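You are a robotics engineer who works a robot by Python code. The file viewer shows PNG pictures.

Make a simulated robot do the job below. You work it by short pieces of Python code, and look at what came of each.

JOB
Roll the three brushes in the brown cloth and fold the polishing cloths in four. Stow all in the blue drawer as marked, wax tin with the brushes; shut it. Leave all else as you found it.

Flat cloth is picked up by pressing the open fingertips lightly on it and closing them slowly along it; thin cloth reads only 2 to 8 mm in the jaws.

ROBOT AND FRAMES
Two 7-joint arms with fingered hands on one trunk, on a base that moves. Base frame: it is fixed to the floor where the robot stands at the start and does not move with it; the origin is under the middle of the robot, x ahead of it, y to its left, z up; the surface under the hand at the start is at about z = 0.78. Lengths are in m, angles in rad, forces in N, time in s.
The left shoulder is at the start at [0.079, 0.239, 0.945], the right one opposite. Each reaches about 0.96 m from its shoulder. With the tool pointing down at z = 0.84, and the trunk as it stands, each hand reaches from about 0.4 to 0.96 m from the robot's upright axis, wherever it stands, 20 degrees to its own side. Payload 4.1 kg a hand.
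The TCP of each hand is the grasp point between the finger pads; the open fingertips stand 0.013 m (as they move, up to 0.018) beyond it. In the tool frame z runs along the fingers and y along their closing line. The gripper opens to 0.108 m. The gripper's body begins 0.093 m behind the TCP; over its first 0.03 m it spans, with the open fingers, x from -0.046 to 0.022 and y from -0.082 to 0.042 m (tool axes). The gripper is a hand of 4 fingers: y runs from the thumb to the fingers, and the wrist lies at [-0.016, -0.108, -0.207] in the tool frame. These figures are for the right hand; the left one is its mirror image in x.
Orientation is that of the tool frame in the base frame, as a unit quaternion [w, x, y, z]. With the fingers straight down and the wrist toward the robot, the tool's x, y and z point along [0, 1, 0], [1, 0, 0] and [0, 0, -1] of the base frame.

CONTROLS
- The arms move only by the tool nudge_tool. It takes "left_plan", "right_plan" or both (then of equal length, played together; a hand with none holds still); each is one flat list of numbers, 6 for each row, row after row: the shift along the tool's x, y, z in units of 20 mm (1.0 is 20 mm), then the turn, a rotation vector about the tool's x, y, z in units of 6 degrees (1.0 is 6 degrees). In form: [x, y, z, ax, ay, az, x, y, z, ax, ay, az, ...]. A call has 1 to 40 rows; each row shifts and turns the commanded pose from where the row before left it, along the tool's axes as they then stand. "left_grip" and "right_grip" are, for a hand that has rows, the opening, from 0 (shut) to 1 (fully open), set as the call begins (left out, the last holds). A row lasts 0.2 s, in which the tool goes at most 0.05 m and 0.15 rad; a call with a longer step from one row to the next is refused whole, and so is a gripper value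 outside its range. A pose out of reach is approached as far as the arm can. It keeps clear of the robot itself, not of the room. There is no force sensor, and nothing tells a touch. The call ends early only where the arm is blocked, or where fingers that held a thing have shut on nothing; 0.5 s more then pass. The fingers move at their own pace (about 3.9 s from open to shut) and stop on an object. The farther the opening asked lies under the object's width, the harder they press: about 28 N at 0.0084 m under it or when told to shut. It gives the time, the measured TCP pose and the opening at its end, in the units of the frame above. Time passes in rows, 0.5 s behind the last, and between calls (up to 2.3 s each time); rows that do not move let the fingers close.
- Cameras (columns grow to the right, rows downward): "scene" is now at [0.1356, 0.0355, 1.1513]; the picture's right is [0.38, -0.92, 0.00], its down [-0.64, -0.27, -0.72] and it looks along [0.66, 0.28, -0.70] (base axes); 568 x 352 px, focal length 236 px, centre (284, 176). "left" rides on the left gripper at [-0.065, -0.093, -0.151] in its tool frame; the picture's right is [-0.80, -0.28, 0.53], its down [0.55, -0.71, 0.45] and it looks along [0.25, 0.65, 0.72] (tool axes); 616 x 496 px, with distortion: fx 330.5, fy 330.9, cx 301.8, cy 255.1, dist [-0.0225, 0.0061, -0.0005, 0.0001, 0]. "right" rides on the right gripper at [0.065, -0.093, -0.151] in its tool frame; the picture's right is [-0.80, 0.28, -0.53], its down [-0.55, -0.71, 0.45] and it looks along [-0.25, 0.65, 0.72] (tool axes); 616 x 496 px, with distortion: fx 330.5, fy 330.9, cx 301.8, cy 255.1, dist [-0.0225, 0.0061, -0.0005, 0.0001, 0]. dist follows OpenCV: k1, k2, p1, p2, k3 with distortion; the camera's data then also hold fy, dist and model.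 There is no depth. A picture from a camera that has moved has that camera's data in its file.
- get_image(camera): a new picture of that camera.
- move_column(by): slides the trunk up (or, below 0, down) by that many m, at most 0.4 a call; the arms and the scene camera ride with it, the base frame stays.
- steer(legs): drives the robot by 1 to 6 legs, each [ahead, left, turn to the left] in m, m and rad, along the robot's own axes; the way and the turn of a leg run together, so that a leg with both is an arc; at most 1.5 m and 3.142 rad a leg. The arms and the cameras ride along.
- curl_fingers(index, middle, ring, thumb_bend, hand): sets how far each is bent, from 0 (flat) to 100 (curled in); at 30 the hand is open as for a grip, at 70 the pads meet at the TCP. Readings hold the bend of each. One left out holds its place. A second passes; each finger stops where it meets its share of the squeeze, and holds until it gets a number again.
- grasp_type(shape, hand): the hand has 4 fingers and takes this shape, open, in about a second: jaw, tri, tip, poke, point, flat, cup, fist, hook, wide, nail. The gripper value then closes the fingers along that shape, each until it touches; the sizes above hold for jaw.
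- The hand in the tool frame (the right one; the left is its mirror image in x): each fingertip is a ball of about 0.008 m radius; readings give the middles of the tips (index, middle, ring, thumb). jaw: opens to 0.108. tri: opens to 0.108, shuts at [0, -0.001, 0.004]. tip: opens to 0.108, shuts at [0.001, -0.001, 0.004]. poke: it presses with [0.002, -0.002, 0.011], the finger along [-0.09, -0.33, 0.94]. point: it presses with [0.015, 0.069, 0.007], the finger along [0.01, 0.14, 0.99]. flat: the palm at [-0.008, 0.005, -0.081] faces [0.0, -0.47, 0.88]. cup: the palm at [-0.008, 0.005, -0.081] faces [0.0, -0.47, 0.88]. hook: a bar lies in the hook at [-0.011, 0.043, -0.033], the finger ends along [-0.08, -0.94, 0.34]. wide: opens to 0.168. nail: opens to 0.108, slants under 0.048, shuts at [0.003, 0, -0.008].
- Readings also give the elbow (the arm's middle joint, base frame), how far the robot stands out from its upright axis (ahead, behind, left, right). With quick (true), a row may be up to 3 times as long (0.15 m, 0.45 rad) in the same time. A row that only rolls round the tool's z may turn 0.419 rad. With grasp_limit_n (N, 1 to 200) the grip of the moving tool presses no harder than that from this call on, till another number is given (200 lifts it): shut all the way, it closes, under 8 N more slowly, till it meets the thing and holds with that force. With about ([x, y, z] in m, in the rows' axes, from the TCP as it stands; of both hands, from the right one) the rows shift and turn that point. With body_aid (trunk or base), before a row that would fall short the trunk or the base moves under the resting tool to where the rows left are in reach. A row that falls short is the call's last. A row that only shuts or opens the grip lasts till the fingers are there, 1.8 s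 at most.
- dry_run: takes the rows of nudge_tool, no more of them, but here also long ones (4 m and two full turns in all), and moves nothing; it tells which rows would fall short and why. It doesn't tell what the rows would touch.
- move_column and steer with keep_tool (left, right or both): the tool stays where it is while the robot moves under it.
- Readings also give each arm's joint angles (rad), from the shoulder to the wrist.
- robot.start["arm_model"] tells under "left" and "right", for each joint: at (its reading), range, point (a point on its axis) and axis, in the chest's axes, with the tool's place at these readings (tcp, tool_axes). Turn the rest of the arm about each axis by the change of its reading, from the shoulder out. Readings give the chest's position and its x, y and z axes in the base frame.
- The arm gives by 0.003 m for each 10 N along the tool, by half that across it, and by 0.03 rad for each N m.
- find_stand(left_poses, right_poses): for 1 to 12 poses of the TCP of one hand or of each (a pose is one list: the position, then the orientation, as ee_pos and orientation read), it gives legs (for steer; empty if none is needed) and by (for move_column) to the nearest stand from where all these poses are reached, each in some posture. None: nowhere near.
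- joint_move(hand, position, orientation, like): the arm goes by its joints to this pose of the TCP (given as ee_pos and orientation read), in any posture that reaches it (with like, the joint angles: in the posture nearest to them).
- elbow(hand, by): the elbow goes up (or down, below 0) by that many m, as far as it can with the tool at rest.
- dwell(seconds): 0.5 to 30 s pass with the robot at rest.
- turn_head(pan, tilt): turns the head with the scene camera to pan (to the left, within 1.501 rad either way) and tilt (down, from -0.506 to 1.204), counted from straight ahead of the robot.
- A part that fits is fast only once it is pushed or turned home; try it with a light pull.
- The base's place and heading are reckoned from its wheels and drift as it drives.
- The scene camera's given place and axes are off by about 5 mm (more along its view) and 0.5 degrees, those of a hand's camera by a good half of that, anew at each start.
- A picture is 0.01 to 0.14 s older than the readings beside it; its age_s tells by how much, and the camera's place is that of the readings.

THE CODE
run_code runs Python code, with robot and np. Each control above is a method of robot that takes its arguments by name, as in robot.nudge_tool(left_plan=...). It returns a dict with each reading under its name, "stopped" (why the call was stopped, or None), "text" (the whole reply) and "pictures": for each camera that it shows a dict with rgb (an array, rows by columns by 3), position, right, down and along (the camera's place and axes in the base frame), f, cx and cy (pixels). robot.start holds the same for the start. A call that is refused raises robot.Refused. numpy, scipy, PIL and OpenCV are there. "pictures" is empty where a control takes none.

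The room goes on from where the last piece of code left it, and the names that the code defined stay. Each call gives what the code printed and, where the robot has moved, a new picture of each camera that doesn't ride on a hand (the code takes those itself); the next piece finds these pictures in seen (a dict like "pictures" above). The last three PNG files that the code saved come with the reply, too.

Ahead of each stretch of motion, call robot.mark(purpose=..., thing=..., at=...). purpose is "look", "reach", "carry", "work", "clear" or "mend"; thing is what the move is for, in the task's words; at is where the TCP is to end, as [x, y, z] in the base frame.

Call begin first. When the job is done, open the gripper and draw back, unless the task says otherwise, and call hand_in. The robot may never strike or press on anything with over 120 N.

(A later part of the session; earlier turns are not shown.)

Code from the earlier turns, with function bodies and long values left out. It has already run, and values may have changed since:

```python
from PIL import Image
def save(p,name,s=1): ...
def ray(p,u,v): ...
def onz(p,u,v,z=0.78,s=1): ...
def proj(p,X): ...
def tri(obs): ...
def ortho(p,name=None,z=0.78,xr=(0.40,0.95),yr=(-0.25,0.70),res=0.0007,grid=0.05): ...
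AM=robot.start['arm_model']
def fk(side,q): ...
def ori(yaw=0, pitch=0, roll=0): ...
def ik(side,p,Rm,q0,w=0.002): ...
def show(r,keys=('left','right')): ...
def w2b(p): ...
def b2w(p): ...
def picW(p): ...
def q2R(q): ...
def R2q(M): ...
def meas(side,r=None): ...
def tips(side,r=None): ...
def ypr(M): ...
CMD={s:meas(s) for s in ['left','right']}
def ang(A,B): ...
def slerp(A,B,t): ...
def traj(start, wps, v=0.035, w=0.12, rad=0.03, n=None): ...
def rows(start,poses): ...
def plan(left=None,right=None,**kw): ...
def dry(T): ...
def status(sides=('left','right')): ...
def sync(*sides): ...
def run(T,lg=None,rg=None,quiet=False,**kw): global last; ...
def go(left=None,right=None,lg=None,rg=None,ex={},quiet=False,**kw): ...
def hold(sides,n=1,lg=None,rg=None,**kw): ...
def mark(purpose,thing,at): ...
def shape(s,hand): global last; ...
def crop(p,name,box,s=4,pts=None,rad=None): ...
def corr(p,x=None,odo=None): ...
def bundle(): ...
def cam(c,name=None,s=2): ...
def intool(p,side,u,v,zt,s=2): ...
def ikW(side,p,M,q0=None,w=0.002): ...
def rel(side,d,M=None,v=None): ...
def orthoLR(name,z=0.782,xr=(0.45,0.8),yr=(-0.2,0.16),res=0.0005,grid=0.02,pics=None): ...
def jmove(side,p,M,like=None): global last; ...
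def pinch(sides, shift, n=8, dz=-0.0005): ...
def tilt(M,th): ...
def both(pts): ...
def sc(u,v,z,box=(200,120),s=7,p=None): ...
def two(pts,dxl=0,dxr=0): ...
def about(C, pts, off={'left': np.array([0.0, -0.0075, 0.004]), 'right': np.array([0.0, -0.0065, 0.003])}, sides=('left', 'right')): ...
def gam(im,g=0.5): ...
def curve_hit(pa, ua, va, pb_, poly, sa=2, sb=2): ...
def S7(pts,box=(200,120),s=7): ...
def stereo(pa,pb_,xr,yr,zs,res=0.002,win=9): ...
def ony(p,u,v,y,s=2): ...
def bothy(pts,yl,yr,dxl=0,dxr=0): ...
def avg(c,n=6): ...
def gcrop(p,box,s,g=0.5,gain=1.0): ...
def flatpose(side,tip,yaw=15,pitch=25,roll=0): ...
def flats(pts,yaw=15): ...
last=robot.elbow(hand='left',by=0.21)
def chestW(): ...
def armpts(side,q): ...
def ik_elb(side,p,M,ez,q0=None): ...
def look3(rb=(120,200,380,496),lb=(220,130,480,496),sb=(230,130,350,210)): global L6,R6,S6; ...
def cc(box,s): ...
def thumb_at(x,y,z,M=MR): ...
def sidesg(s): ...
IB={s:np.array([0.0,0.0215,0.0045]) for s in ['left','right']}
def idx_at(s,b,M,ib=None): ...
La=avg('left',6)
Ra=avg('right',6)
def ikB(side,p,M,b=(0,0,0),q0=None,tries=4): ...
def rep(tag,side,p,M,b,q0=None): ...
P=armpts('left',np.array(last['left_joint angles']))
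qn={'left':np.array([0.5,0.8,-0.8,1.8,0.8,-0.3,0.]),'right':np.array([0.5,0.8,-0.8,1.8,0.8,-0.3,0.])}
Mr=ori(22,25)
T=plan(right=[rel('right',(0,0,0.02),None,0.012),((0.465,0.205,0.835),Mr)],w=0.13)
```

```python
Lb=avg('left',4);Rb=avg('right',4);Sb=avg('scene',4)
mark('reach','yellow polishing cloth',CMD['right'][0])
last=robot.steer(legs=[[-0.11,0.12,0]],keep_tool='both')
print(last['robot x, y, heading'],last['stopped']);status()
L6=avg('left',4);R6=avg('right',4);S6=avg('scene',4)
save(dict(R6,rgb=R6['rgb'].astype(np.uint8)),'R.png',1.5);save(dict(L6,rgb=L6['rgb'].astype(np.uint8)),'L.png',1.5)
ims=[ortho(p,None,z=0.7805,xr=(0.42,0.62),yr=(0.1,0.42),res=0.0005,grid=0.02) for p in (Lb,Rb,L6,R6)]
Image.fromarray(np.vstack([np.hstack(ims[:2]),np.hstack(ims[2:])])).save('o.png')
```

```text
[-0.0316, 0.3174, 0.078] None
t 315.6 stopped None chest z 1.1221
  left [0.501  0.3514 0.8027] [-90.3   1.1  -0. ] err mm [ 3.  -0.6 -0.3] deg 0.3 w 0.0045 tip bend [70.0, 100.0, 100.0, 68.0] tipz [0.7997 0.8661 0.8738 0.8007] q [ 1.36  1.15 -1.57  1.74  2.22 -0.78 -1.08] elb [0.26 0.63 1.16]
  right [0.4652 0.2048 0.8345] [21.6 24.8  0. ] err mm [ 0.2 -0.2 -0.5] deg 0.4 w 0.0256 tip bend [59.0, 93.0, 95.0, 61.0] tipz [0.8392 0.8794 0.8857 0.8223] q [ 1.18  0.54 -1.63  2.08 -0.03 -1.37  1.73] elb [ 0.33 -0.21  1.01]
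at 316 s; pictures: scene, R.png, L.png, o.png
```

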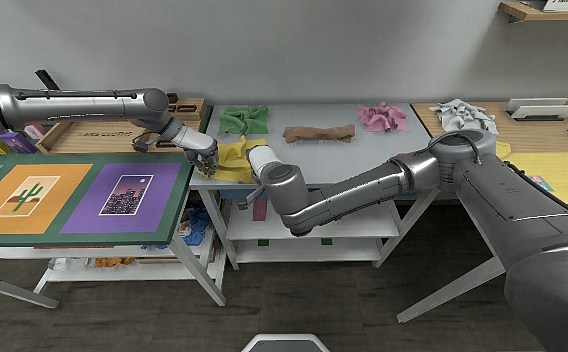

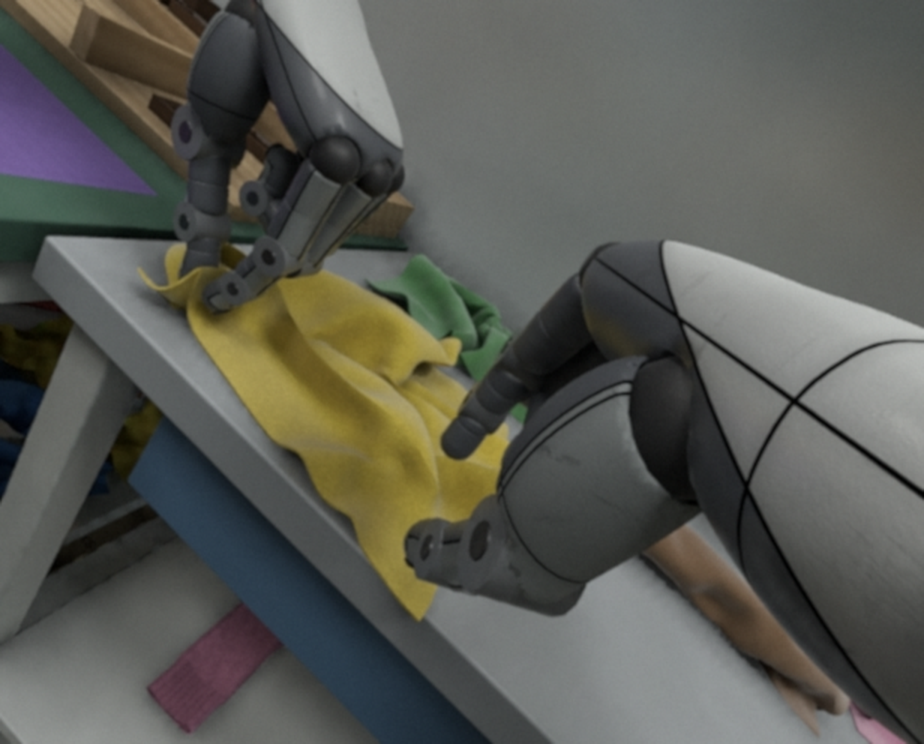

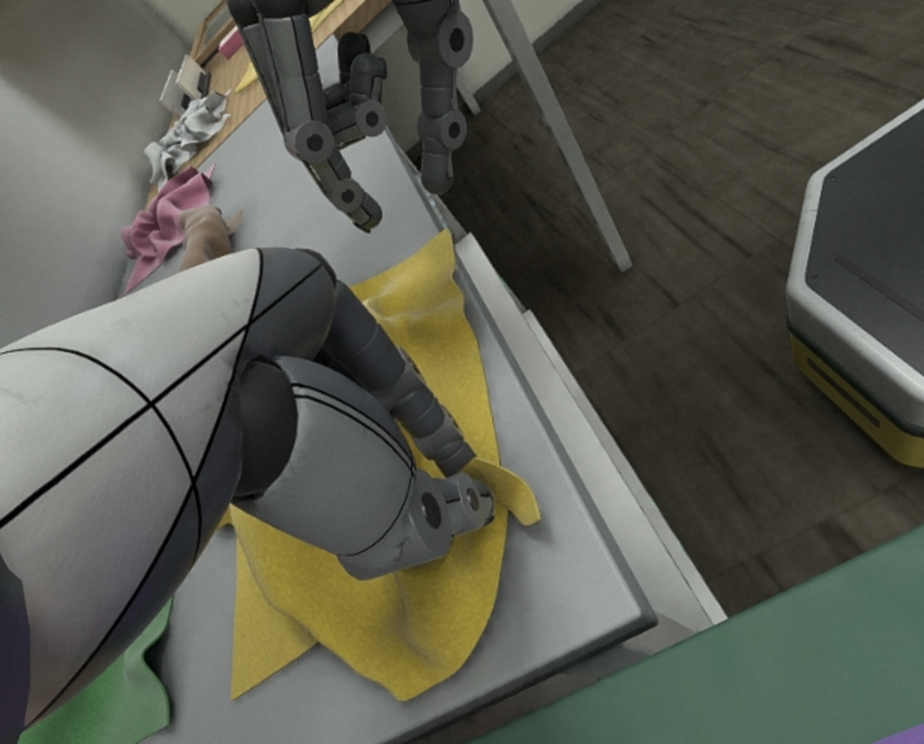

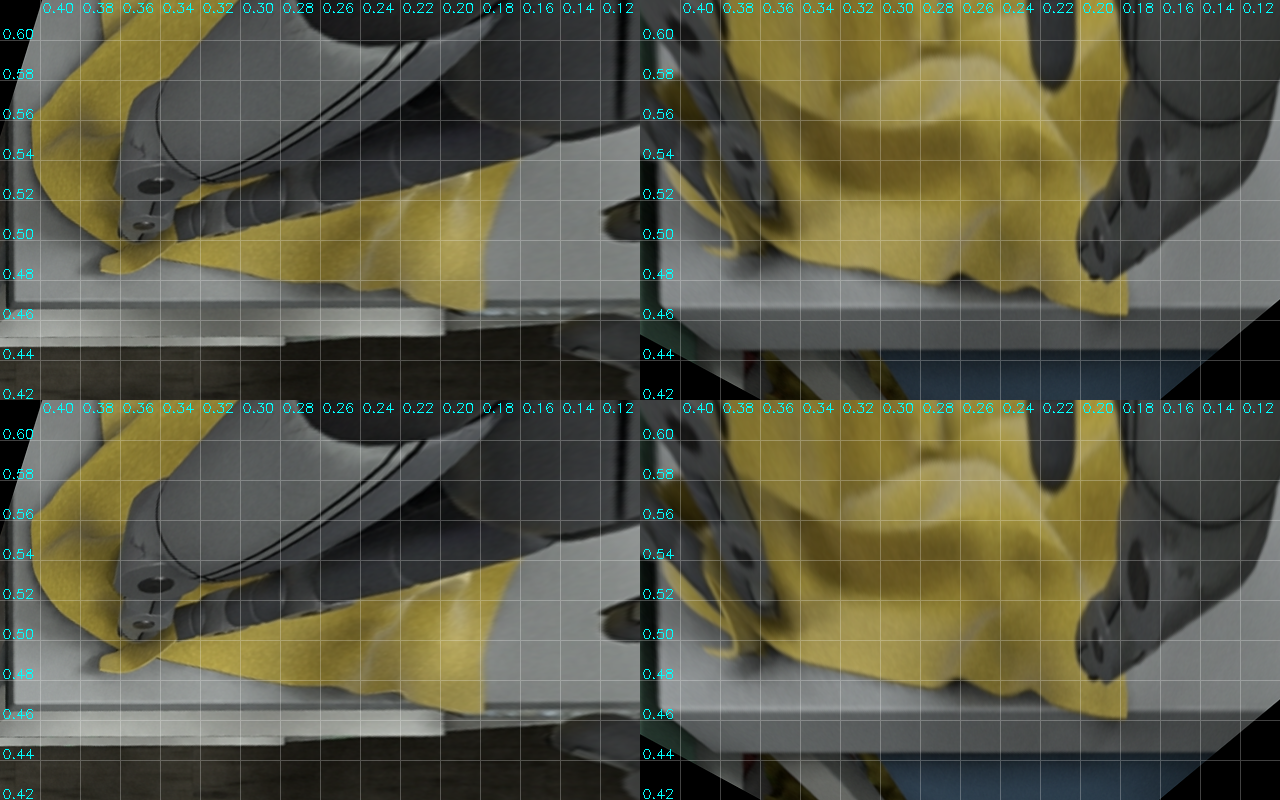

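```python
print(last['right_fingertips'])
ib=np.array([0.0,0.0242,0.0045])
M1=ori(12,35);M2=ori(12,42)
mark('reach','yellow polishing cloth',idx_at('right',(0.470,0.191,0.7895),M2,ib))
T=plan(right=[(idx_at('right',(0.489,0.193,0.805),M1,ib),M1,0.02),(idx_at('right',(0.489,0.193,0.7895),M1,ib),M1,0.006)],rad=0.006)
T['right']+= [T['right'][-1]]
run(T,rg=0.30)
print(tips('right').round(4),last['right_fingertips'])
T=plan(right=[(idx_at('right',(0.471,0.191,0.7895),M2,ib),M2,0.006)],w=0.05)
run(T)
print(tips('right').round(4))
L6=cam('left','L.png',1.5);R6=cam('right','R.png',1.5)
```

```text
[[-0.0001, 0.022, 0.005], [-0.0104, -0.0044, -0.0515], [-0.0271, -0.0078, -0.0601], [-0.001, -0.0223, 0.0031]]
t 317.3 stopped None chest z 1.1228
  right [0.4669 0.1877 0.7791] [11.8 35.  -0.2] err mm [-0.2 -0.7 -0.2] deg 0.4 w 0.0298 tip bend [57.0, 93.0, 95.0, 59.0] tipz [0.7892 0.8181 0.8239 0.7632] q [ 1.03  0.45 -1.72  1.93 -0.35 -1.53  1.88] elb [ 0.3  -0.2   0.95]
[[0.4888 0.1933 0.7892]
 [0.4372 0.1711 0.8181]
 [0.4323 0.153  0.8239]
 [0.4497 0.182  0.7632]] [[0.001, 0.0243, 0.0047], [-0.0104, -0.0042, -0.0505], [-0.0271, -0.0078, -0.0601], [-0.002, -0.0239, 0.0027]]
t 318.4 stopped None chest z 1.1228
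  right [0.4499 0.1868 0.7767] [11.4 42.   0.1] err mm [-0.6  0.2  0. ] deg 0.5 w 0.033 tip bend [58.0, 93.0, 95.0, 59.0] tipz [0.79   0.8114 0.8161 0.7587] q [ 0.98  0.43 -1.78  1.9  -0.53 -1.59  1.92] elb [ 0.29 -0.2   0.93]
[[0.4703 0.1914 0.79  ]
 [0.4158 0.1692 0.8114]
 [0.4102 0.151  0.8161]
 [0.4346 0.1817 0.7587]]
at 318 s; pictures: scene, L.png, R.png
```

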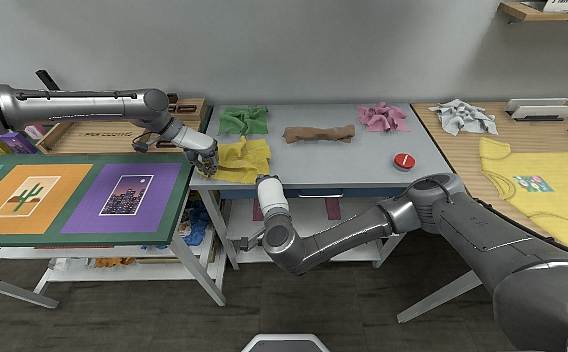

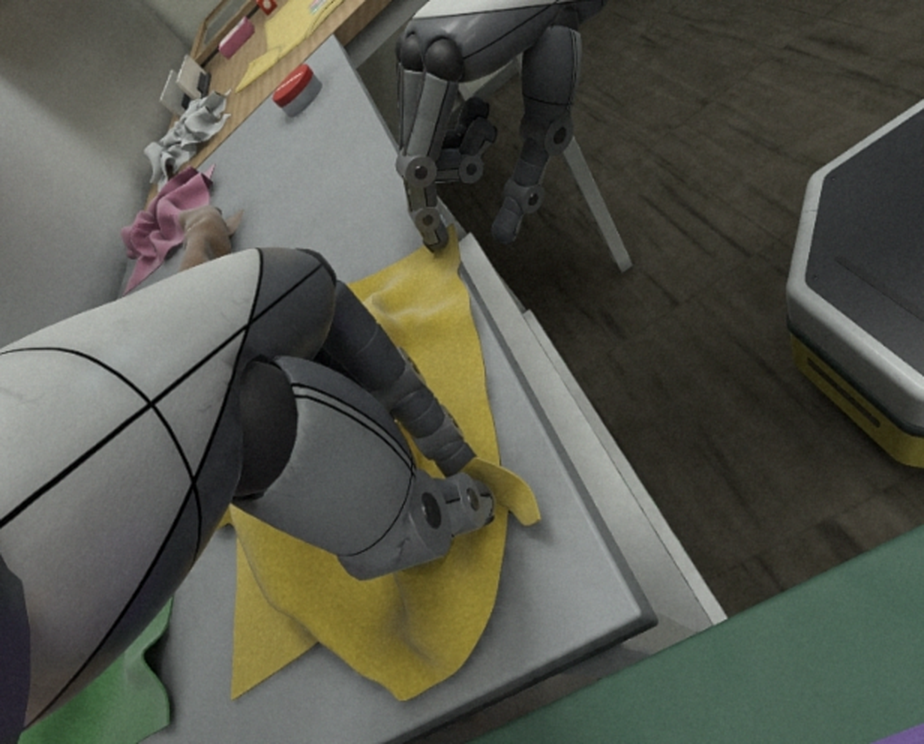

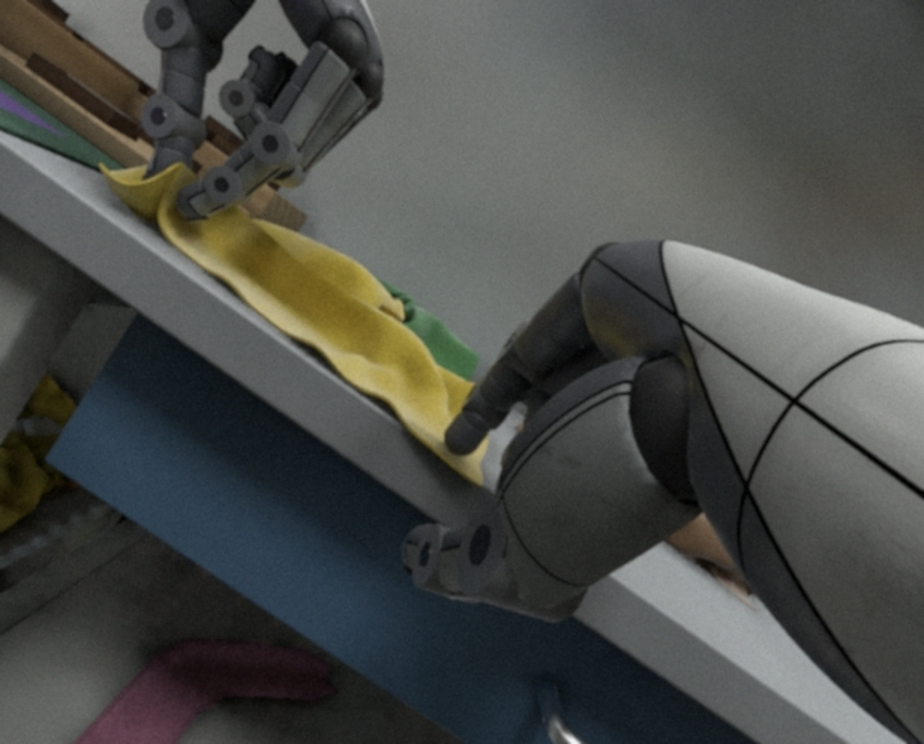

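```python
L6=avg('left',6);R6=avg('right',6)
a=gcrop(L6,(250,110,360,220),7,0.8);b=gcrop(R6,(250,240,360,350),7,0.8)
Image.fromarray(np.hstack([a,b])).save('a.png')
ortho(L6,'o.png',z=0.782,xr=(0.42,0.56),yr=(0.1,0.36),res=0.00025,grid=0.02)
print(proj(L6,tips('right')[[0,3]]),proj(R6,tips('right')[[0,3]]))
```

```text
[[289.11389554 155.98833967]
 [335.15384204 149.23373502]] [[309.18219771 287.86096638]
 [288.97636257 363.19764081]]
at 318 s; pictures: a.png, o.png
```

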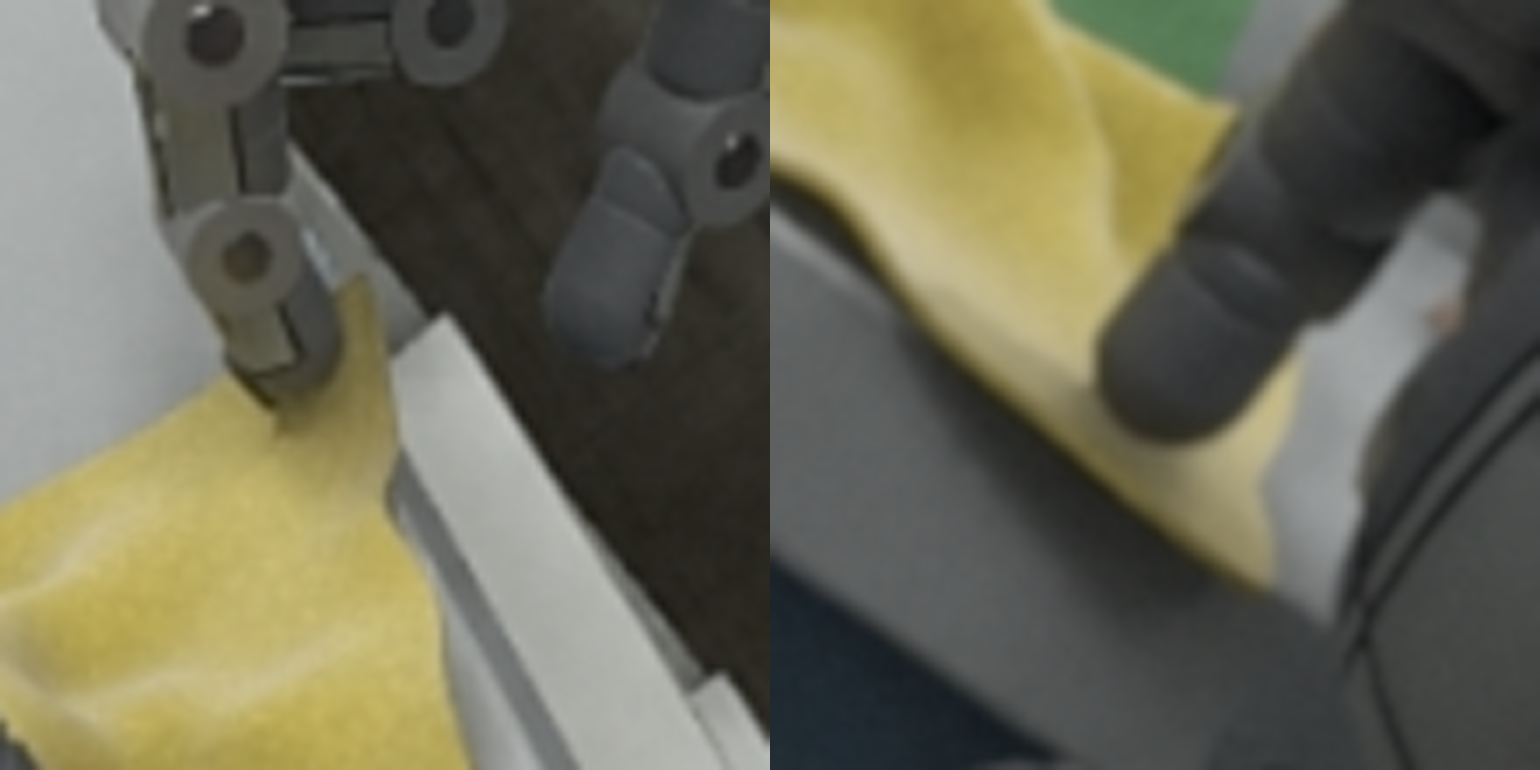

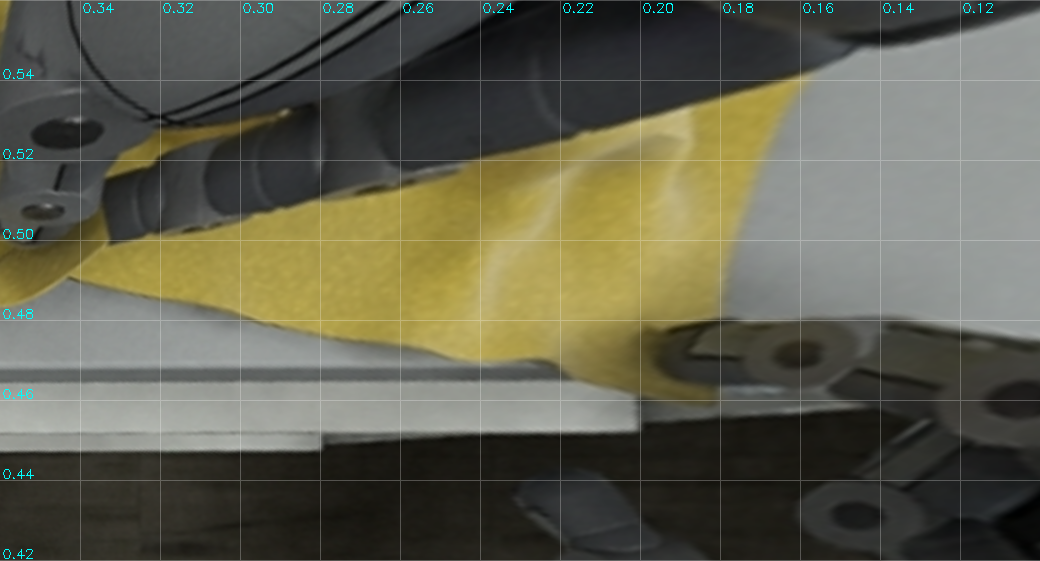

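```python
mark('mend','yellow polishing cloth',idx_at('right',(0.470,0.193,0.787),M2,ib))
T=plan(right=[(idx_at('right',(0.476,0.193,0.796),M2,ib),M2,0.008),(idx_at('right',(0.487,0.195,0.795),M2,ib),M2,0.008),(idx_at('right',(0.487,0.195,0.7868),M2,ib),M2,0.005)],rad=0.004)
run(T)
print(tips('right').round(4),last['right_fingertips'])
T=plan(right=[(idx_at('right',(0.471,0.193,0.7868),M2,ib),M2,0.005)],w=0.05)
run(T)
print(tips('right').round(4),last['right_fingertips'])
L6=avg('left',4);R6=avg('right',4)
a=gcrop(L6,(250,110,360,220),7,0.8);b=gcrop(R6,(250,240,360,350),7,0.8)
Image.fromarray(np.hstack([a,b])).save('a.png')
ortho(L6,'o.png',z=0.782,xr=(0.42,0.56),yr=(0.1,0.36),res=0.00025,grid=0.02);
```

```text
t 319.7 stopped None chest z 1.1225
  right [0.4662 0.1907 0.7744] [11.5 42.1  0.1] err mm [-0.2  0.   0.4] deg 0.4 w 0.0326 tip bend [56.0, 93.0, 95.0, 59.0] tipz [0.7889 0.809  0.8137 0.7564] q [ 0.99  0.43 -1.77  1.86 -0.51 -1.55  1.93] elb [ 0.3  -0.19  0.93]
[[0.487  0.1952 0.7889]
 [0.4321 0.173  0.809 ]
 [0.4265 0.1548 0.8137]
 [0.4511 0.1855 0.7564]] [[0.0003, 0.0255, 0.0035], [-0.0104, -0.0042, -0.0505], [-0.0271, -0.0078, -0.0601], [-0.002, -0.0239, 0.0027]]
t 321.1 stopped None chest z 1.123
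  right [0.4504 0.188  0.7746] [11.5 42.1  0.1] err mm [-0.1 -0.7  0.6] deg 0.4 w 0.0326 tip bend [57.0, 93.0, 95.0, 59.0] tipz [0.7876 0.8091 0.8139 0.7566] q [ 0.98  0.43 -1.79  1.89 -0.52 -1.59  1.93] elb [ 0.29 -0.19  0.93]
[[0.4707 0.1919 0.7876]
 [0.4155 0.1708 0.8091]
 [0.4106 0.1521 0.8139]
 [0.4352 0.1828 0.7566]] [[-0.0002, 0.0241, 0.0043], [-0.0098, -0.0047, -0.0508], [-0.0271, -0.0078, -0.0601], [-0.002, -0.0239, 0.0027]]
at 321 s; pictures: scene, a.png, o.png
```

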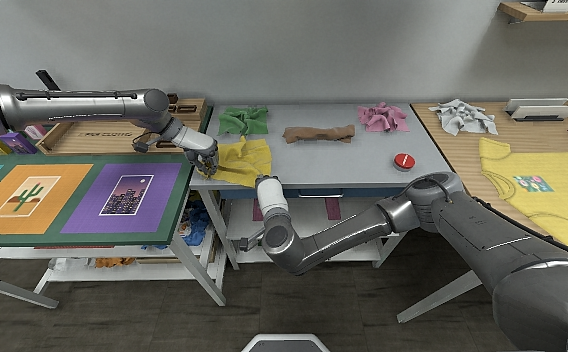

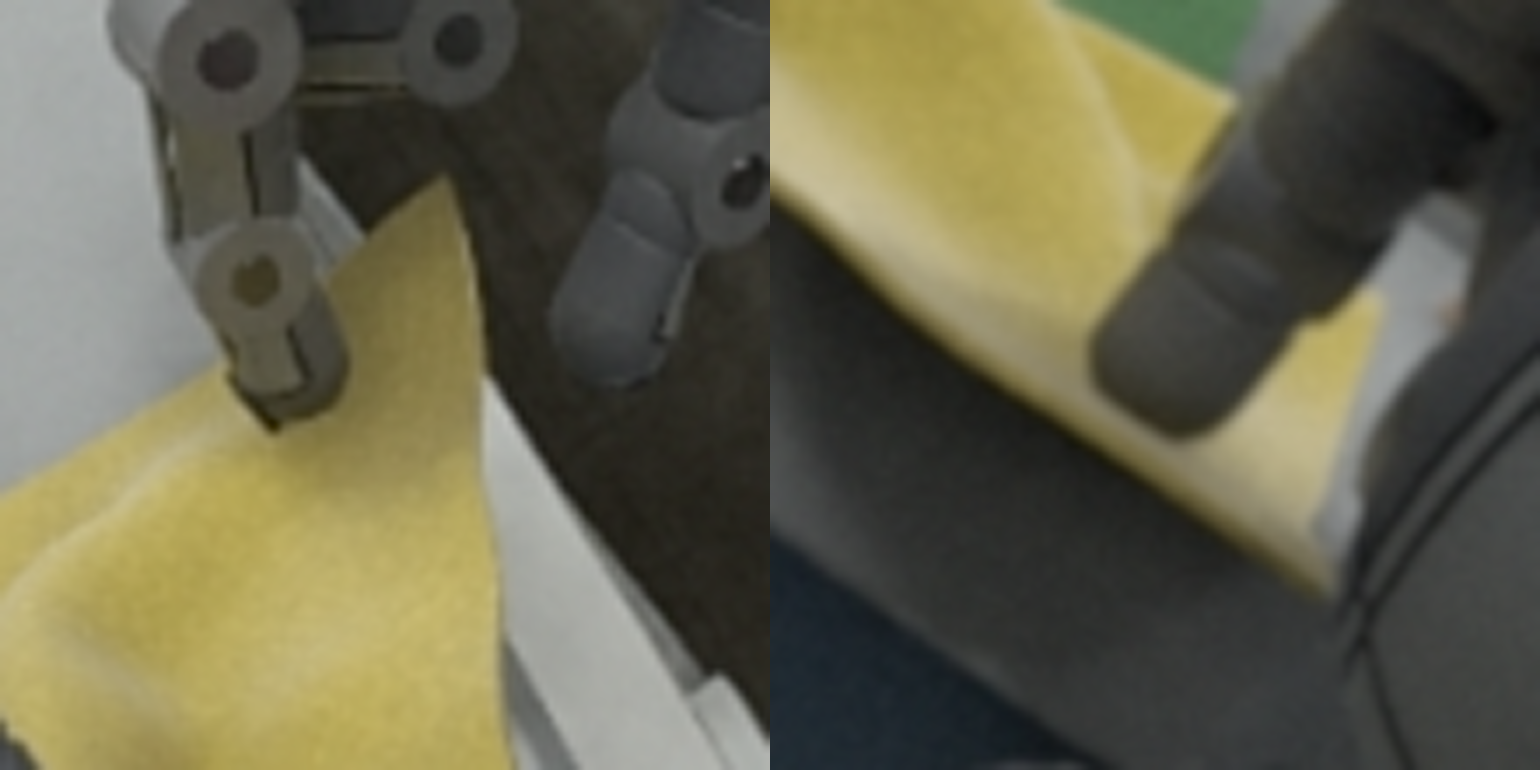

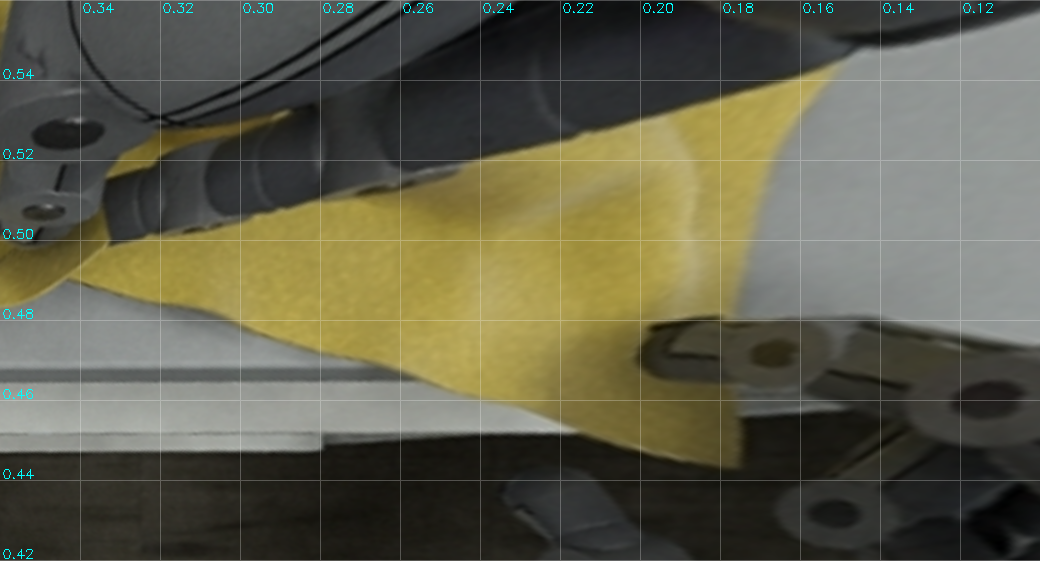

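```python
def edge_close(sides,shift=0.0145,rise=0.003,n=6,**kw):
    T=plan(n=n,**{s:[(CMD[s][0]+CMD[s][1][:,1]*shift+[0,0,rise],None)] for s in sides})
    for s in sides: T[s]=T[s]+[T[s][-1]]*2
    run(T,lg=0 if 'left' in sides else None,rg=0 if 'right' in sides else None,**kw)
mark('reach','yellow polishing cloth',CMD['right'][0]+CMD['right'][1][:,1]*0.0145)
edge_close(['right'])
print(tips('right').round(4),last['right_fingertips'])
L6=avg('left',4);R6=avg('right',4)
a=gcrop(L6,(250,110,360,220),7,0.8);b=gcrop(R6,(250,260,360,370),7,0.8)
Image.fromarray(np.hstack([a,b])).save('a.png')
```

```text
t 323.2 stopped None chest z 1.123
  right [0.4611 0.1907 0.7866] [11.4 42.   0.1] err mm [ 0.1 -0.2 -0.1] deg 0.5 w 0.0128 tip bend [57.0, 93.0, 95.0, 70.0] tipz [0.8002 0.821  0.826  0.7814] q [ 1.    0.43 -1.76  1.9  -0.5  -1.58  1.91] elb [ 0.3  -0.19  0.94]
[[0.4823 0.1949 0.8002]
 [0.4265 0.1735 0.821 ]
 [0.4215 0.1549 0.826 ]
 [0.4605 0.1929 0.7814]] [[-0.0001, 0.0251, 0.0043], [-0.0099, -0.0048, -0.0506], [-0.0271, -0.0078, -0.0601], [0.0023, -0.0036, 0.0038]]
at 324 s; pictures: scene, a.png
```

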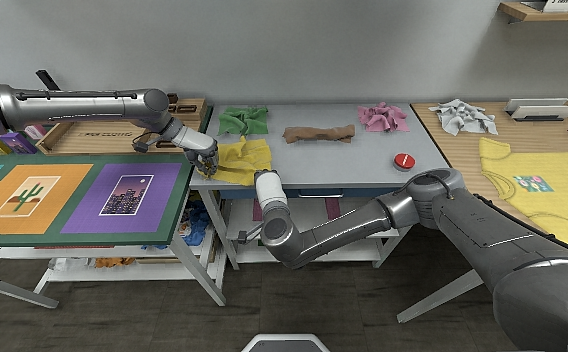

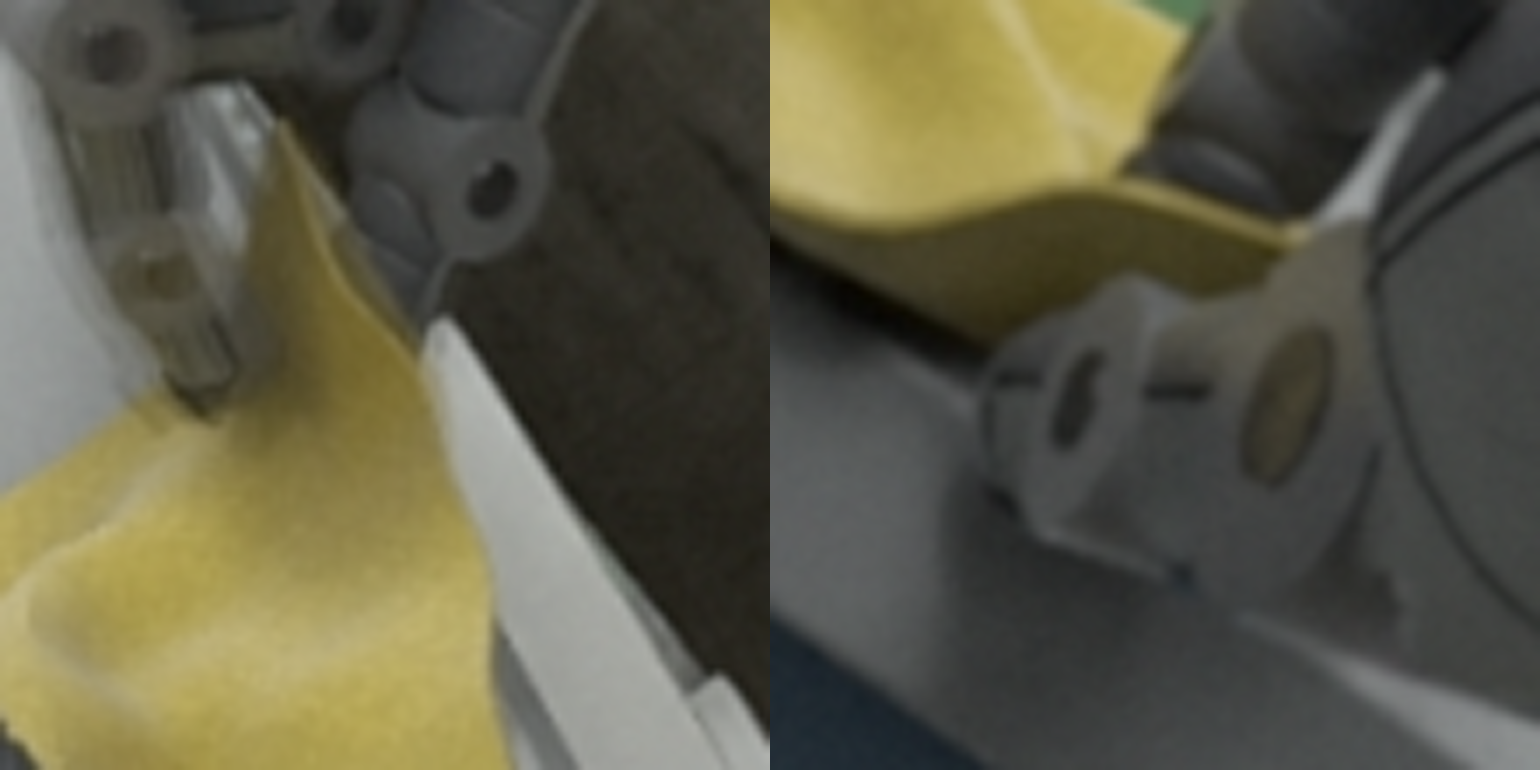

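```python
L6=avg('left',3);R6=avg('right',3);status()
print(tips('right').round(4),last['right_fingertips'])
a=gcrop(L6,(250,110,360,220),7,0.8);b=gcrop(R6,(250,260,360,370),7,0.8)
Image.fromarray(np.hstack([a,b])).save('a.png')
```

```text
t 323.2 stopped None chest z 1.123
  left [0.5009 0.3514 0.8028] [-90.3   1.1   0.1] err mm [ 2.9 -0.6 -0.2] deg 0.4 w 0.0045 tip bend [70.0, 100.0, 100.0, 68.0] tipz [0.7998 0.8662 0.8739 0.8008] q [ 1.36  1.15 -1.57  1.74  2.22 -0.78 -1.08] elb [0.26 0.63 1.16]
  right [0.4611 0.1907 0.7866] [11.4 42.   0.1] err mm [ 0.1 -0.2 -0.1] deg 0.5 w 0.0128 tip bend [57.0, 93.0, 95.0, 70.0] tipz [0.8002 0.821  0.826  0.7814] q [ 1.    0.43 -1.76  1.9  -0.5  -1.58  1.91] elb [ 0.3  -0.19  0.94]
[[0.4823 0.1949 0.8002]
 [0.4265 0.1735 0.821 ]
 [0.4215 0.1549 0.826 ]
 [0.4605 0.1929 0.7814]] [[-0.0001, 0.0251, 0.0043], [-0.0099, -0.0048, -0.0506], [-0.0271, -0.0078, -0.0601], [0.0023, -0.0036, 0.0038]]
at 324 s; pictures: a.png
```

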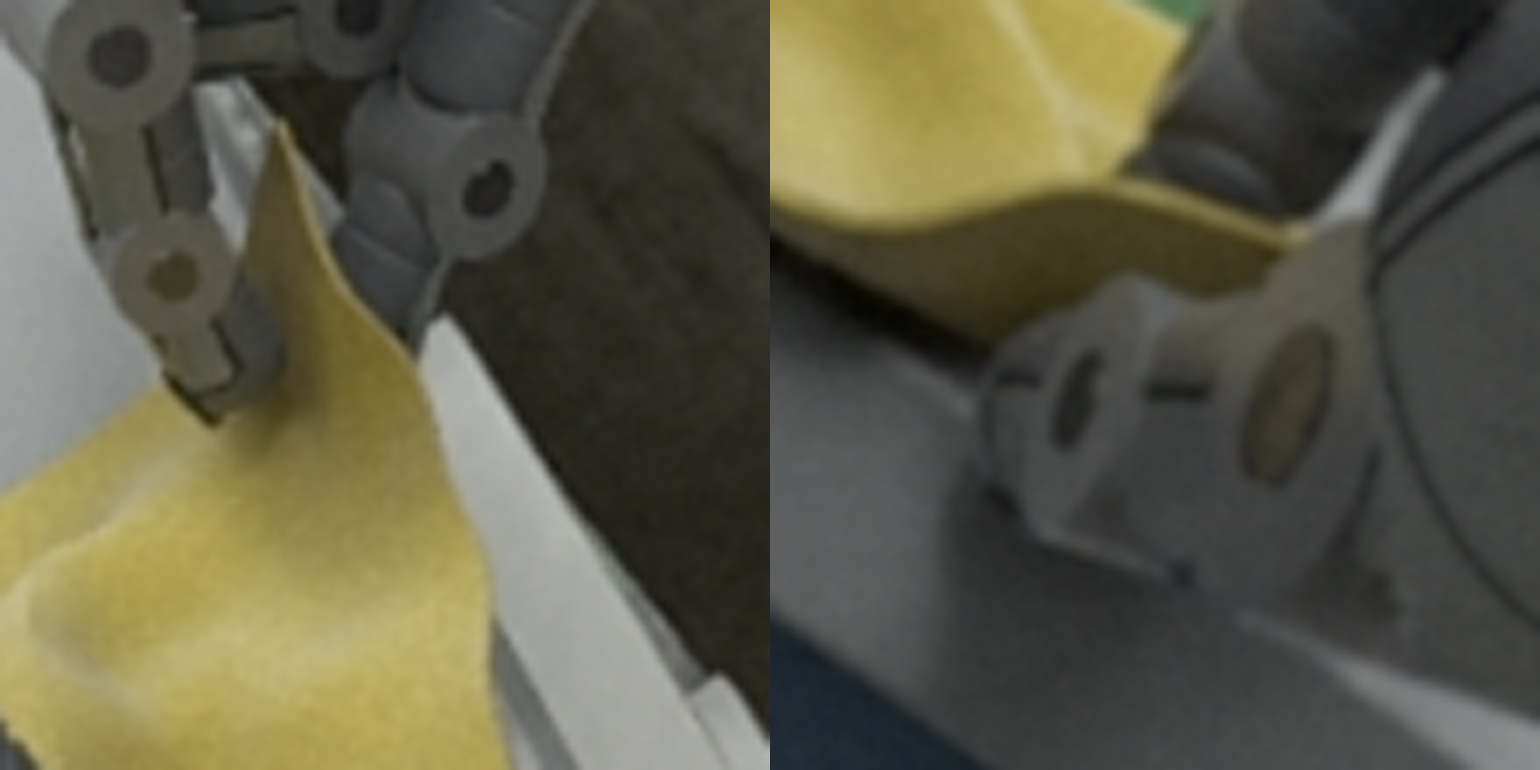

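```python
hold(['right'],2,rg=0)
print(tips('right').round(4),last['right_fingertips'])
L6=avg('left',3);R6=avg('right',3)
a=gcrop(L6,(250,110,360,220),7,0.8);b=gcrop(R6,(250,260,360,370),7,0.8)
Image.fromarray(np.hstack([a,b])).save('a.png')
```

```text
t 324.5 stopped None chest z 1.123
  right [0.4608 0.1907 0.7867] [11.4 42.   0.1] err mm [-0.2 -0.2  0. ] deg 0.5 w 0.0102 tip bend [63.0, 96.0, 98.0, 70.0] tipz [0.7965 0.8268 0.8305 0.7859] q [ 1.    0.43 -1.76  1.9  -0.5  -1.58  1.91] elb [ 0.3  -0.19  0.94]
[[0.4759 0.1946 0.7965]
 [0.4229 0.1733 0.8268]
 [0.4181 0.1546 0.8305]
 [0.462  0.1945 0.7859]] [[0.0008, 0.0181, 0.0031], [-0.0094, -0.0034, -0.057], [-0.0268, -0.0072, -0.0654], [0.0035, 0.0009, 0.0019]]
at 324 s; pictures: scene, a.png
```

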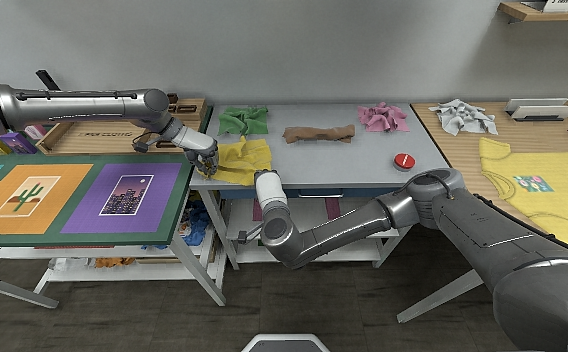

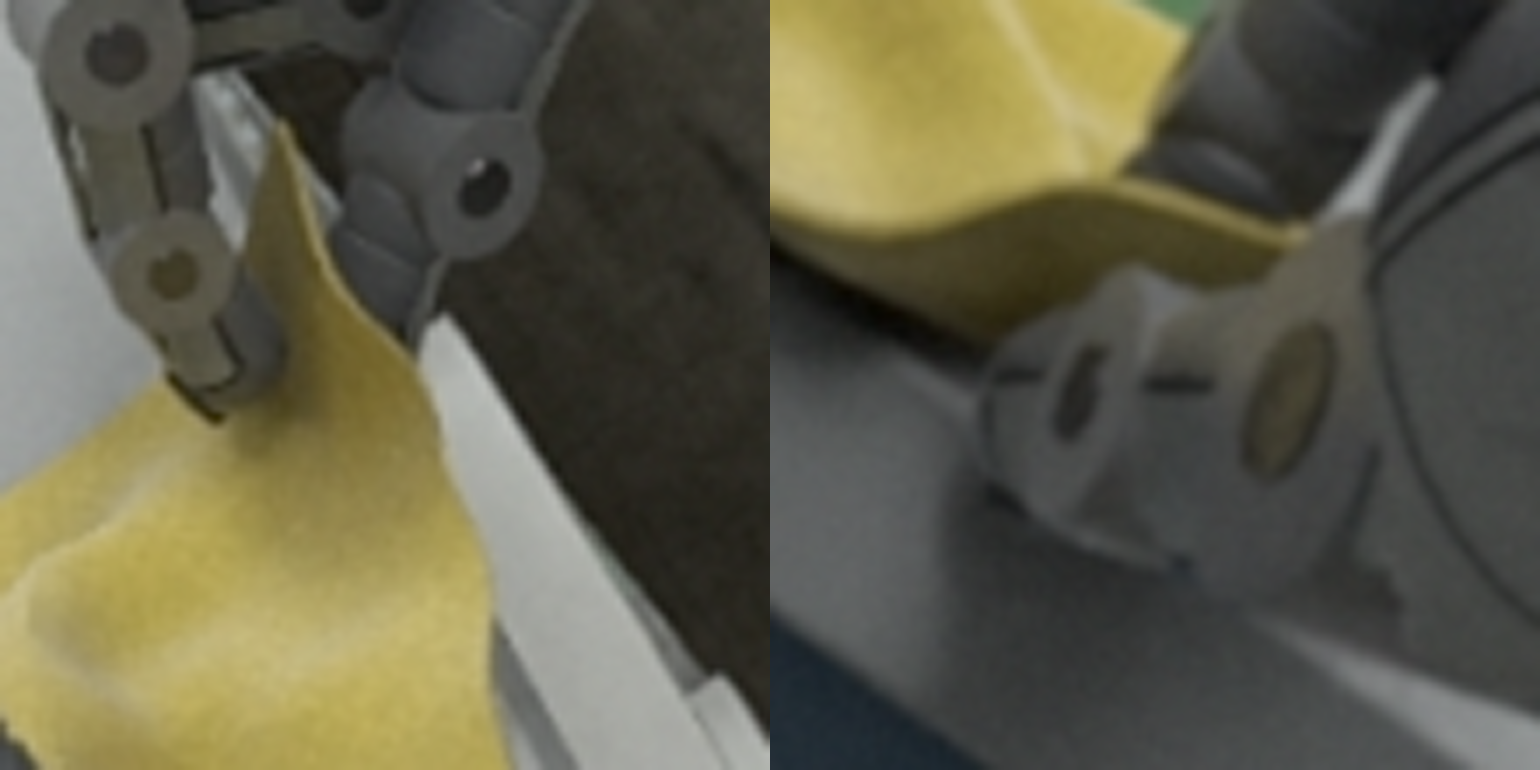

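```python
PP={'right':np.array([0.002,0.009,0.003]),'left':np.array([-0.0015,-0.001,0.0025])}
def at(s,p,M): return np.array(p,float)-M@PP[s]
def pp(s): return CMD[s][0]+CMD[s][1]@PP[s]
print(pp('left'),pp('right'),np.linalg.norm(pp('left')-pp('right')))
def pairT(keys,v=0.03,w=0.12):
    # keys: (mid xyz, angle of the edge right->left in deg from +x, separation, Ml, Mr); smooth
    from scipy.interpolate import PchipInterpolator
    d=pp('left')-pp('right')
    K=[np.r_[(pp('left')+pp('right'))/2,np.degrees(np.arctan2(d[1],d[0])),np.linalg.norm(d[:2]),d[2]]]+[np.r_[k[0],k[1],k[2],0] for k in keys]
    ML=[CMD['left'][1]];MR=[CMD['right'][1]]
    for k in keys:
        ML.append(ML[-1] if k[3] is None else k[3]);MR.append(MR[-1] if k[4] is None else k[4])
    K=np.array(K);ts=[0]
    for i,k in enumerate(keys):
        vv=k[5] if len(k)>5 else v
        dist=np.linalg.norm(K[i+1,:3]-K[i,:3])+0.35*K[i,4]*abs(np.radians(K[i+1,3]-K[i,3]))+0.5*abs(K[i+1,4]-K[i,4])
        ts.append(ts[-1]+max(dist/vv,ang(ML[i],ML[i+1])/w,ang(MR[i],MR[i+1])/w,0.3))
    ts=np.array(ts);f=PchipInterpolator(ts,K);n=int(np.ceil(ts[-1]));T={'left':[],'right':[]}
    for t in np.linspace(0,ts[-1],n+1)[1:]:
        k=f(t);i=min(np.searchsorted(ts,t)-1,len(keys)-1);u=(t-ts[i])/(ts[i+1]-ts[i])
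        e=np.array([np.cos(np.radians(k[3]))*k[4],np.sin(np.radians(k[3]))*k[4],k[5]])/2
        a,b=slerp(ML[i],ML[i+1],u),slerp(MR[i],MR[i+1],u)
        T['left'].append((at('left',k[:3]+e,a),a));T['right'].append((at('right',k[:3]-e,b),b))
    return T
def segd(a,b,c,d):
    t=np.linspace(0,1,15)[:,None];A=a+(b-a)*t;B=c+(d-c)*t
    return np.min(np.linalg.norm(A[:,None]-B[None],axis=2))
def caps(s,q,p,M):
    P=armpts(s,q);sx=1 if s=='right' else -1
    return [('upper',P[1],P[3],0.07),('fore',P[3],P[5],0.055),('hand',P[5],p+M@[-0.012*sx,-0.02,-0.10],0.05),('fing',p+M@[-0.005*sx,0,-0.09],p,0.02),('cam',p+M@[0.065*sx,-0.093,-0.151],p+M@[0.065*sx,-0.10,-0.17],0.03)]
def clear(T,step=2):
    q={s:np.array(last[s+'_joint angles']) for s in ('left','right')};n=len(list(T.values())[0])
    for i in list(range(0,n,step))+[n-1]:
        C={};E={}
        for s in q:
            p,M=T[s][i] if s in T else CMD[s];q[s],E[s],m=ikW(s,p,M,q[s]);C[s]=caps(s,q[s],p,M)
        b=min((segd(a[1],a[2],c[1],c[2])-a[3]-c[3],a[0],c[0]) for a in C['left'] for c in C['right'])
        print(i,'gap %.3f %s-%s'%b,'err %.1f %.1f'%(E['left']*1e3,E['right']*1e3),'elb',C['left'][0][2].round(2),C['right'][0][2].round(2))
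T=pairT([((0.487,0.273,0.82),79,0.160,None,None,0.012),((0.52,0.285,0.93),65,0.162,None,ori(5,25)),((0.538,0.32,1.03),25,0.164,None,ori(-5,12)),((0.538,0.365,1.04),0,0.165,ori(-88,0),ori(-10,10))],v=0.03)
dry(T);clear(T)
```

```text
[0.4965     0.35294742 0.80047961] [0.46909358 0.19463946 0.79044633] 0.16097574505784853
DRY 14 rows: every row is in reach
left fingertips at the last pose, as now bent (base frame): [[0.678, 0.608, 1.039], [0.688, 0.619, 1.106], [0.706, 0.623, 1.113], [0.677, 0.624, 1.04]]
right fingertips at the last pose, as now bent (base frame): [[0.521, 0.601, 1.042], [0.488, 0.593, 1.097], [0.482, 0.576, 1.104], [0.504, 0.604, 1.04]]
0 gap 0.125 fing-fing err 0.0 0.1 elb [0.23 0.65 1.05] [ 0.19 -0.19  0.82]
2 gap 0.125 fing-fing err 0.0 0.0 elb [0.23 0.64 1.05] [ 0.14 -0.14  0.78]
4 gap 0.127 fing-fing err 0.0 0.0 elb [0.25 0.63 1.08] [ 0.19 -0.1   0.81]
6 gap 0.129 fing-fing err 0.0 0.0 elb [0.27 0.62 1.11] [ 0.24 -0.05  0.85]
8 gap 0.131 fing-fing err 0.0 0.0 elb [0.29 0.6  1.14] [ 0.27 -0.01  0.9 ]
10 gap 0.099 upper-cam err 0.0 9.5 elb [0.3  0.57 1.17] [0.22 0.09 0.92]
12 gap 0.038 upper-cam err 0.0 33.1 elb [0.31 0.56 1.18] [0.24 0.11 0.96]
13 gap 0.006 upper-cam err 0.0 34.6 elb [0.31 0.56 1.18] [0.26 0.12 0.99]
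at 324 s; pictures: scene
```

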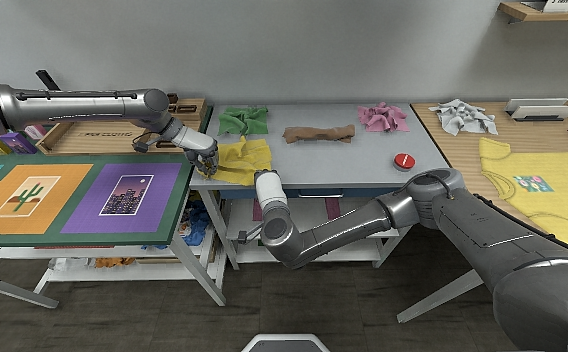

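```python
T=pairT([((0.487,0.273,0.82),79,0.160,None,None,0.010),((0.52,0.285,0.93),65,0.162,None,ori(10,25)),((0.538,0.315,1.03),25,0.164,None,ori(8,12)),((0.538,0.355,1.04),0,0.165,ori(-88,0),ori(6,8))],v=0.028)
dry(T)
mark('work','yellow polishing cloth',T['left'][-1][0])
run(T)
print(last['right_fingertips'])
S6=cam('scene','S.png',2);L6=cam('left','L.png',1.5);R6=cam('right','R.png',1.5)
```

```text
DRY 15 rows: every row is in reach
left fingertips at the last pose, as now bent (base frame): [[0.679, 0.598, 1.04], [0.689, 0.609, 1.107], [0.706, 0.613, 1.114], [0.678, 0.614, 1.041]]
right fingertips at the last pose, as now bent (base frame): [[0.522, 0.593, 1.041], [0.494, 0.577, 1.098], [0.493, 0.56, 1.105], [0.504, 0.592, 1.04]]
t 328.8 stopped None chest z 1.121
  left [0.6243 0.3537 1.0429] [-88.6   0.    0.2] err mm [ 2.2 -0.4  0.4] deg 0.7 w 0.0042 tip bend [70.0, 100.0, 100.0, 68.0] tipz [1.0398 1.1064 1.1142 1.0411] q [ 1.68  0.98 -1.4   1.14  2.36 -1.34 -1.06] elb [0.3  0.55 1.25]
  right [0.4476 0.3522 1.0411] [ 5.9  7.9 -0.2] err mm [ 1.2  0.1 -0.6] deg 0.3 w 0.0048 tip bend [63.0, 100.0, 100.0, 70.0] tipz [1.0388 1.1045 1.1102 1.0388] q [ 1.74  0.18 -1.25  1.78  0.92 -1.74  1.77] elb [ 0.35 -0.02  1.19]
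[[0.0, 0.0169, 0.0047], [-0.0095, -0.0021, -0.0643], [-0.0271, -0.0049, -0.0704], [0.0034, 0.0029, 0.0027]]
at 330 s; pictures: scene, S.png, L.png, R.png
```

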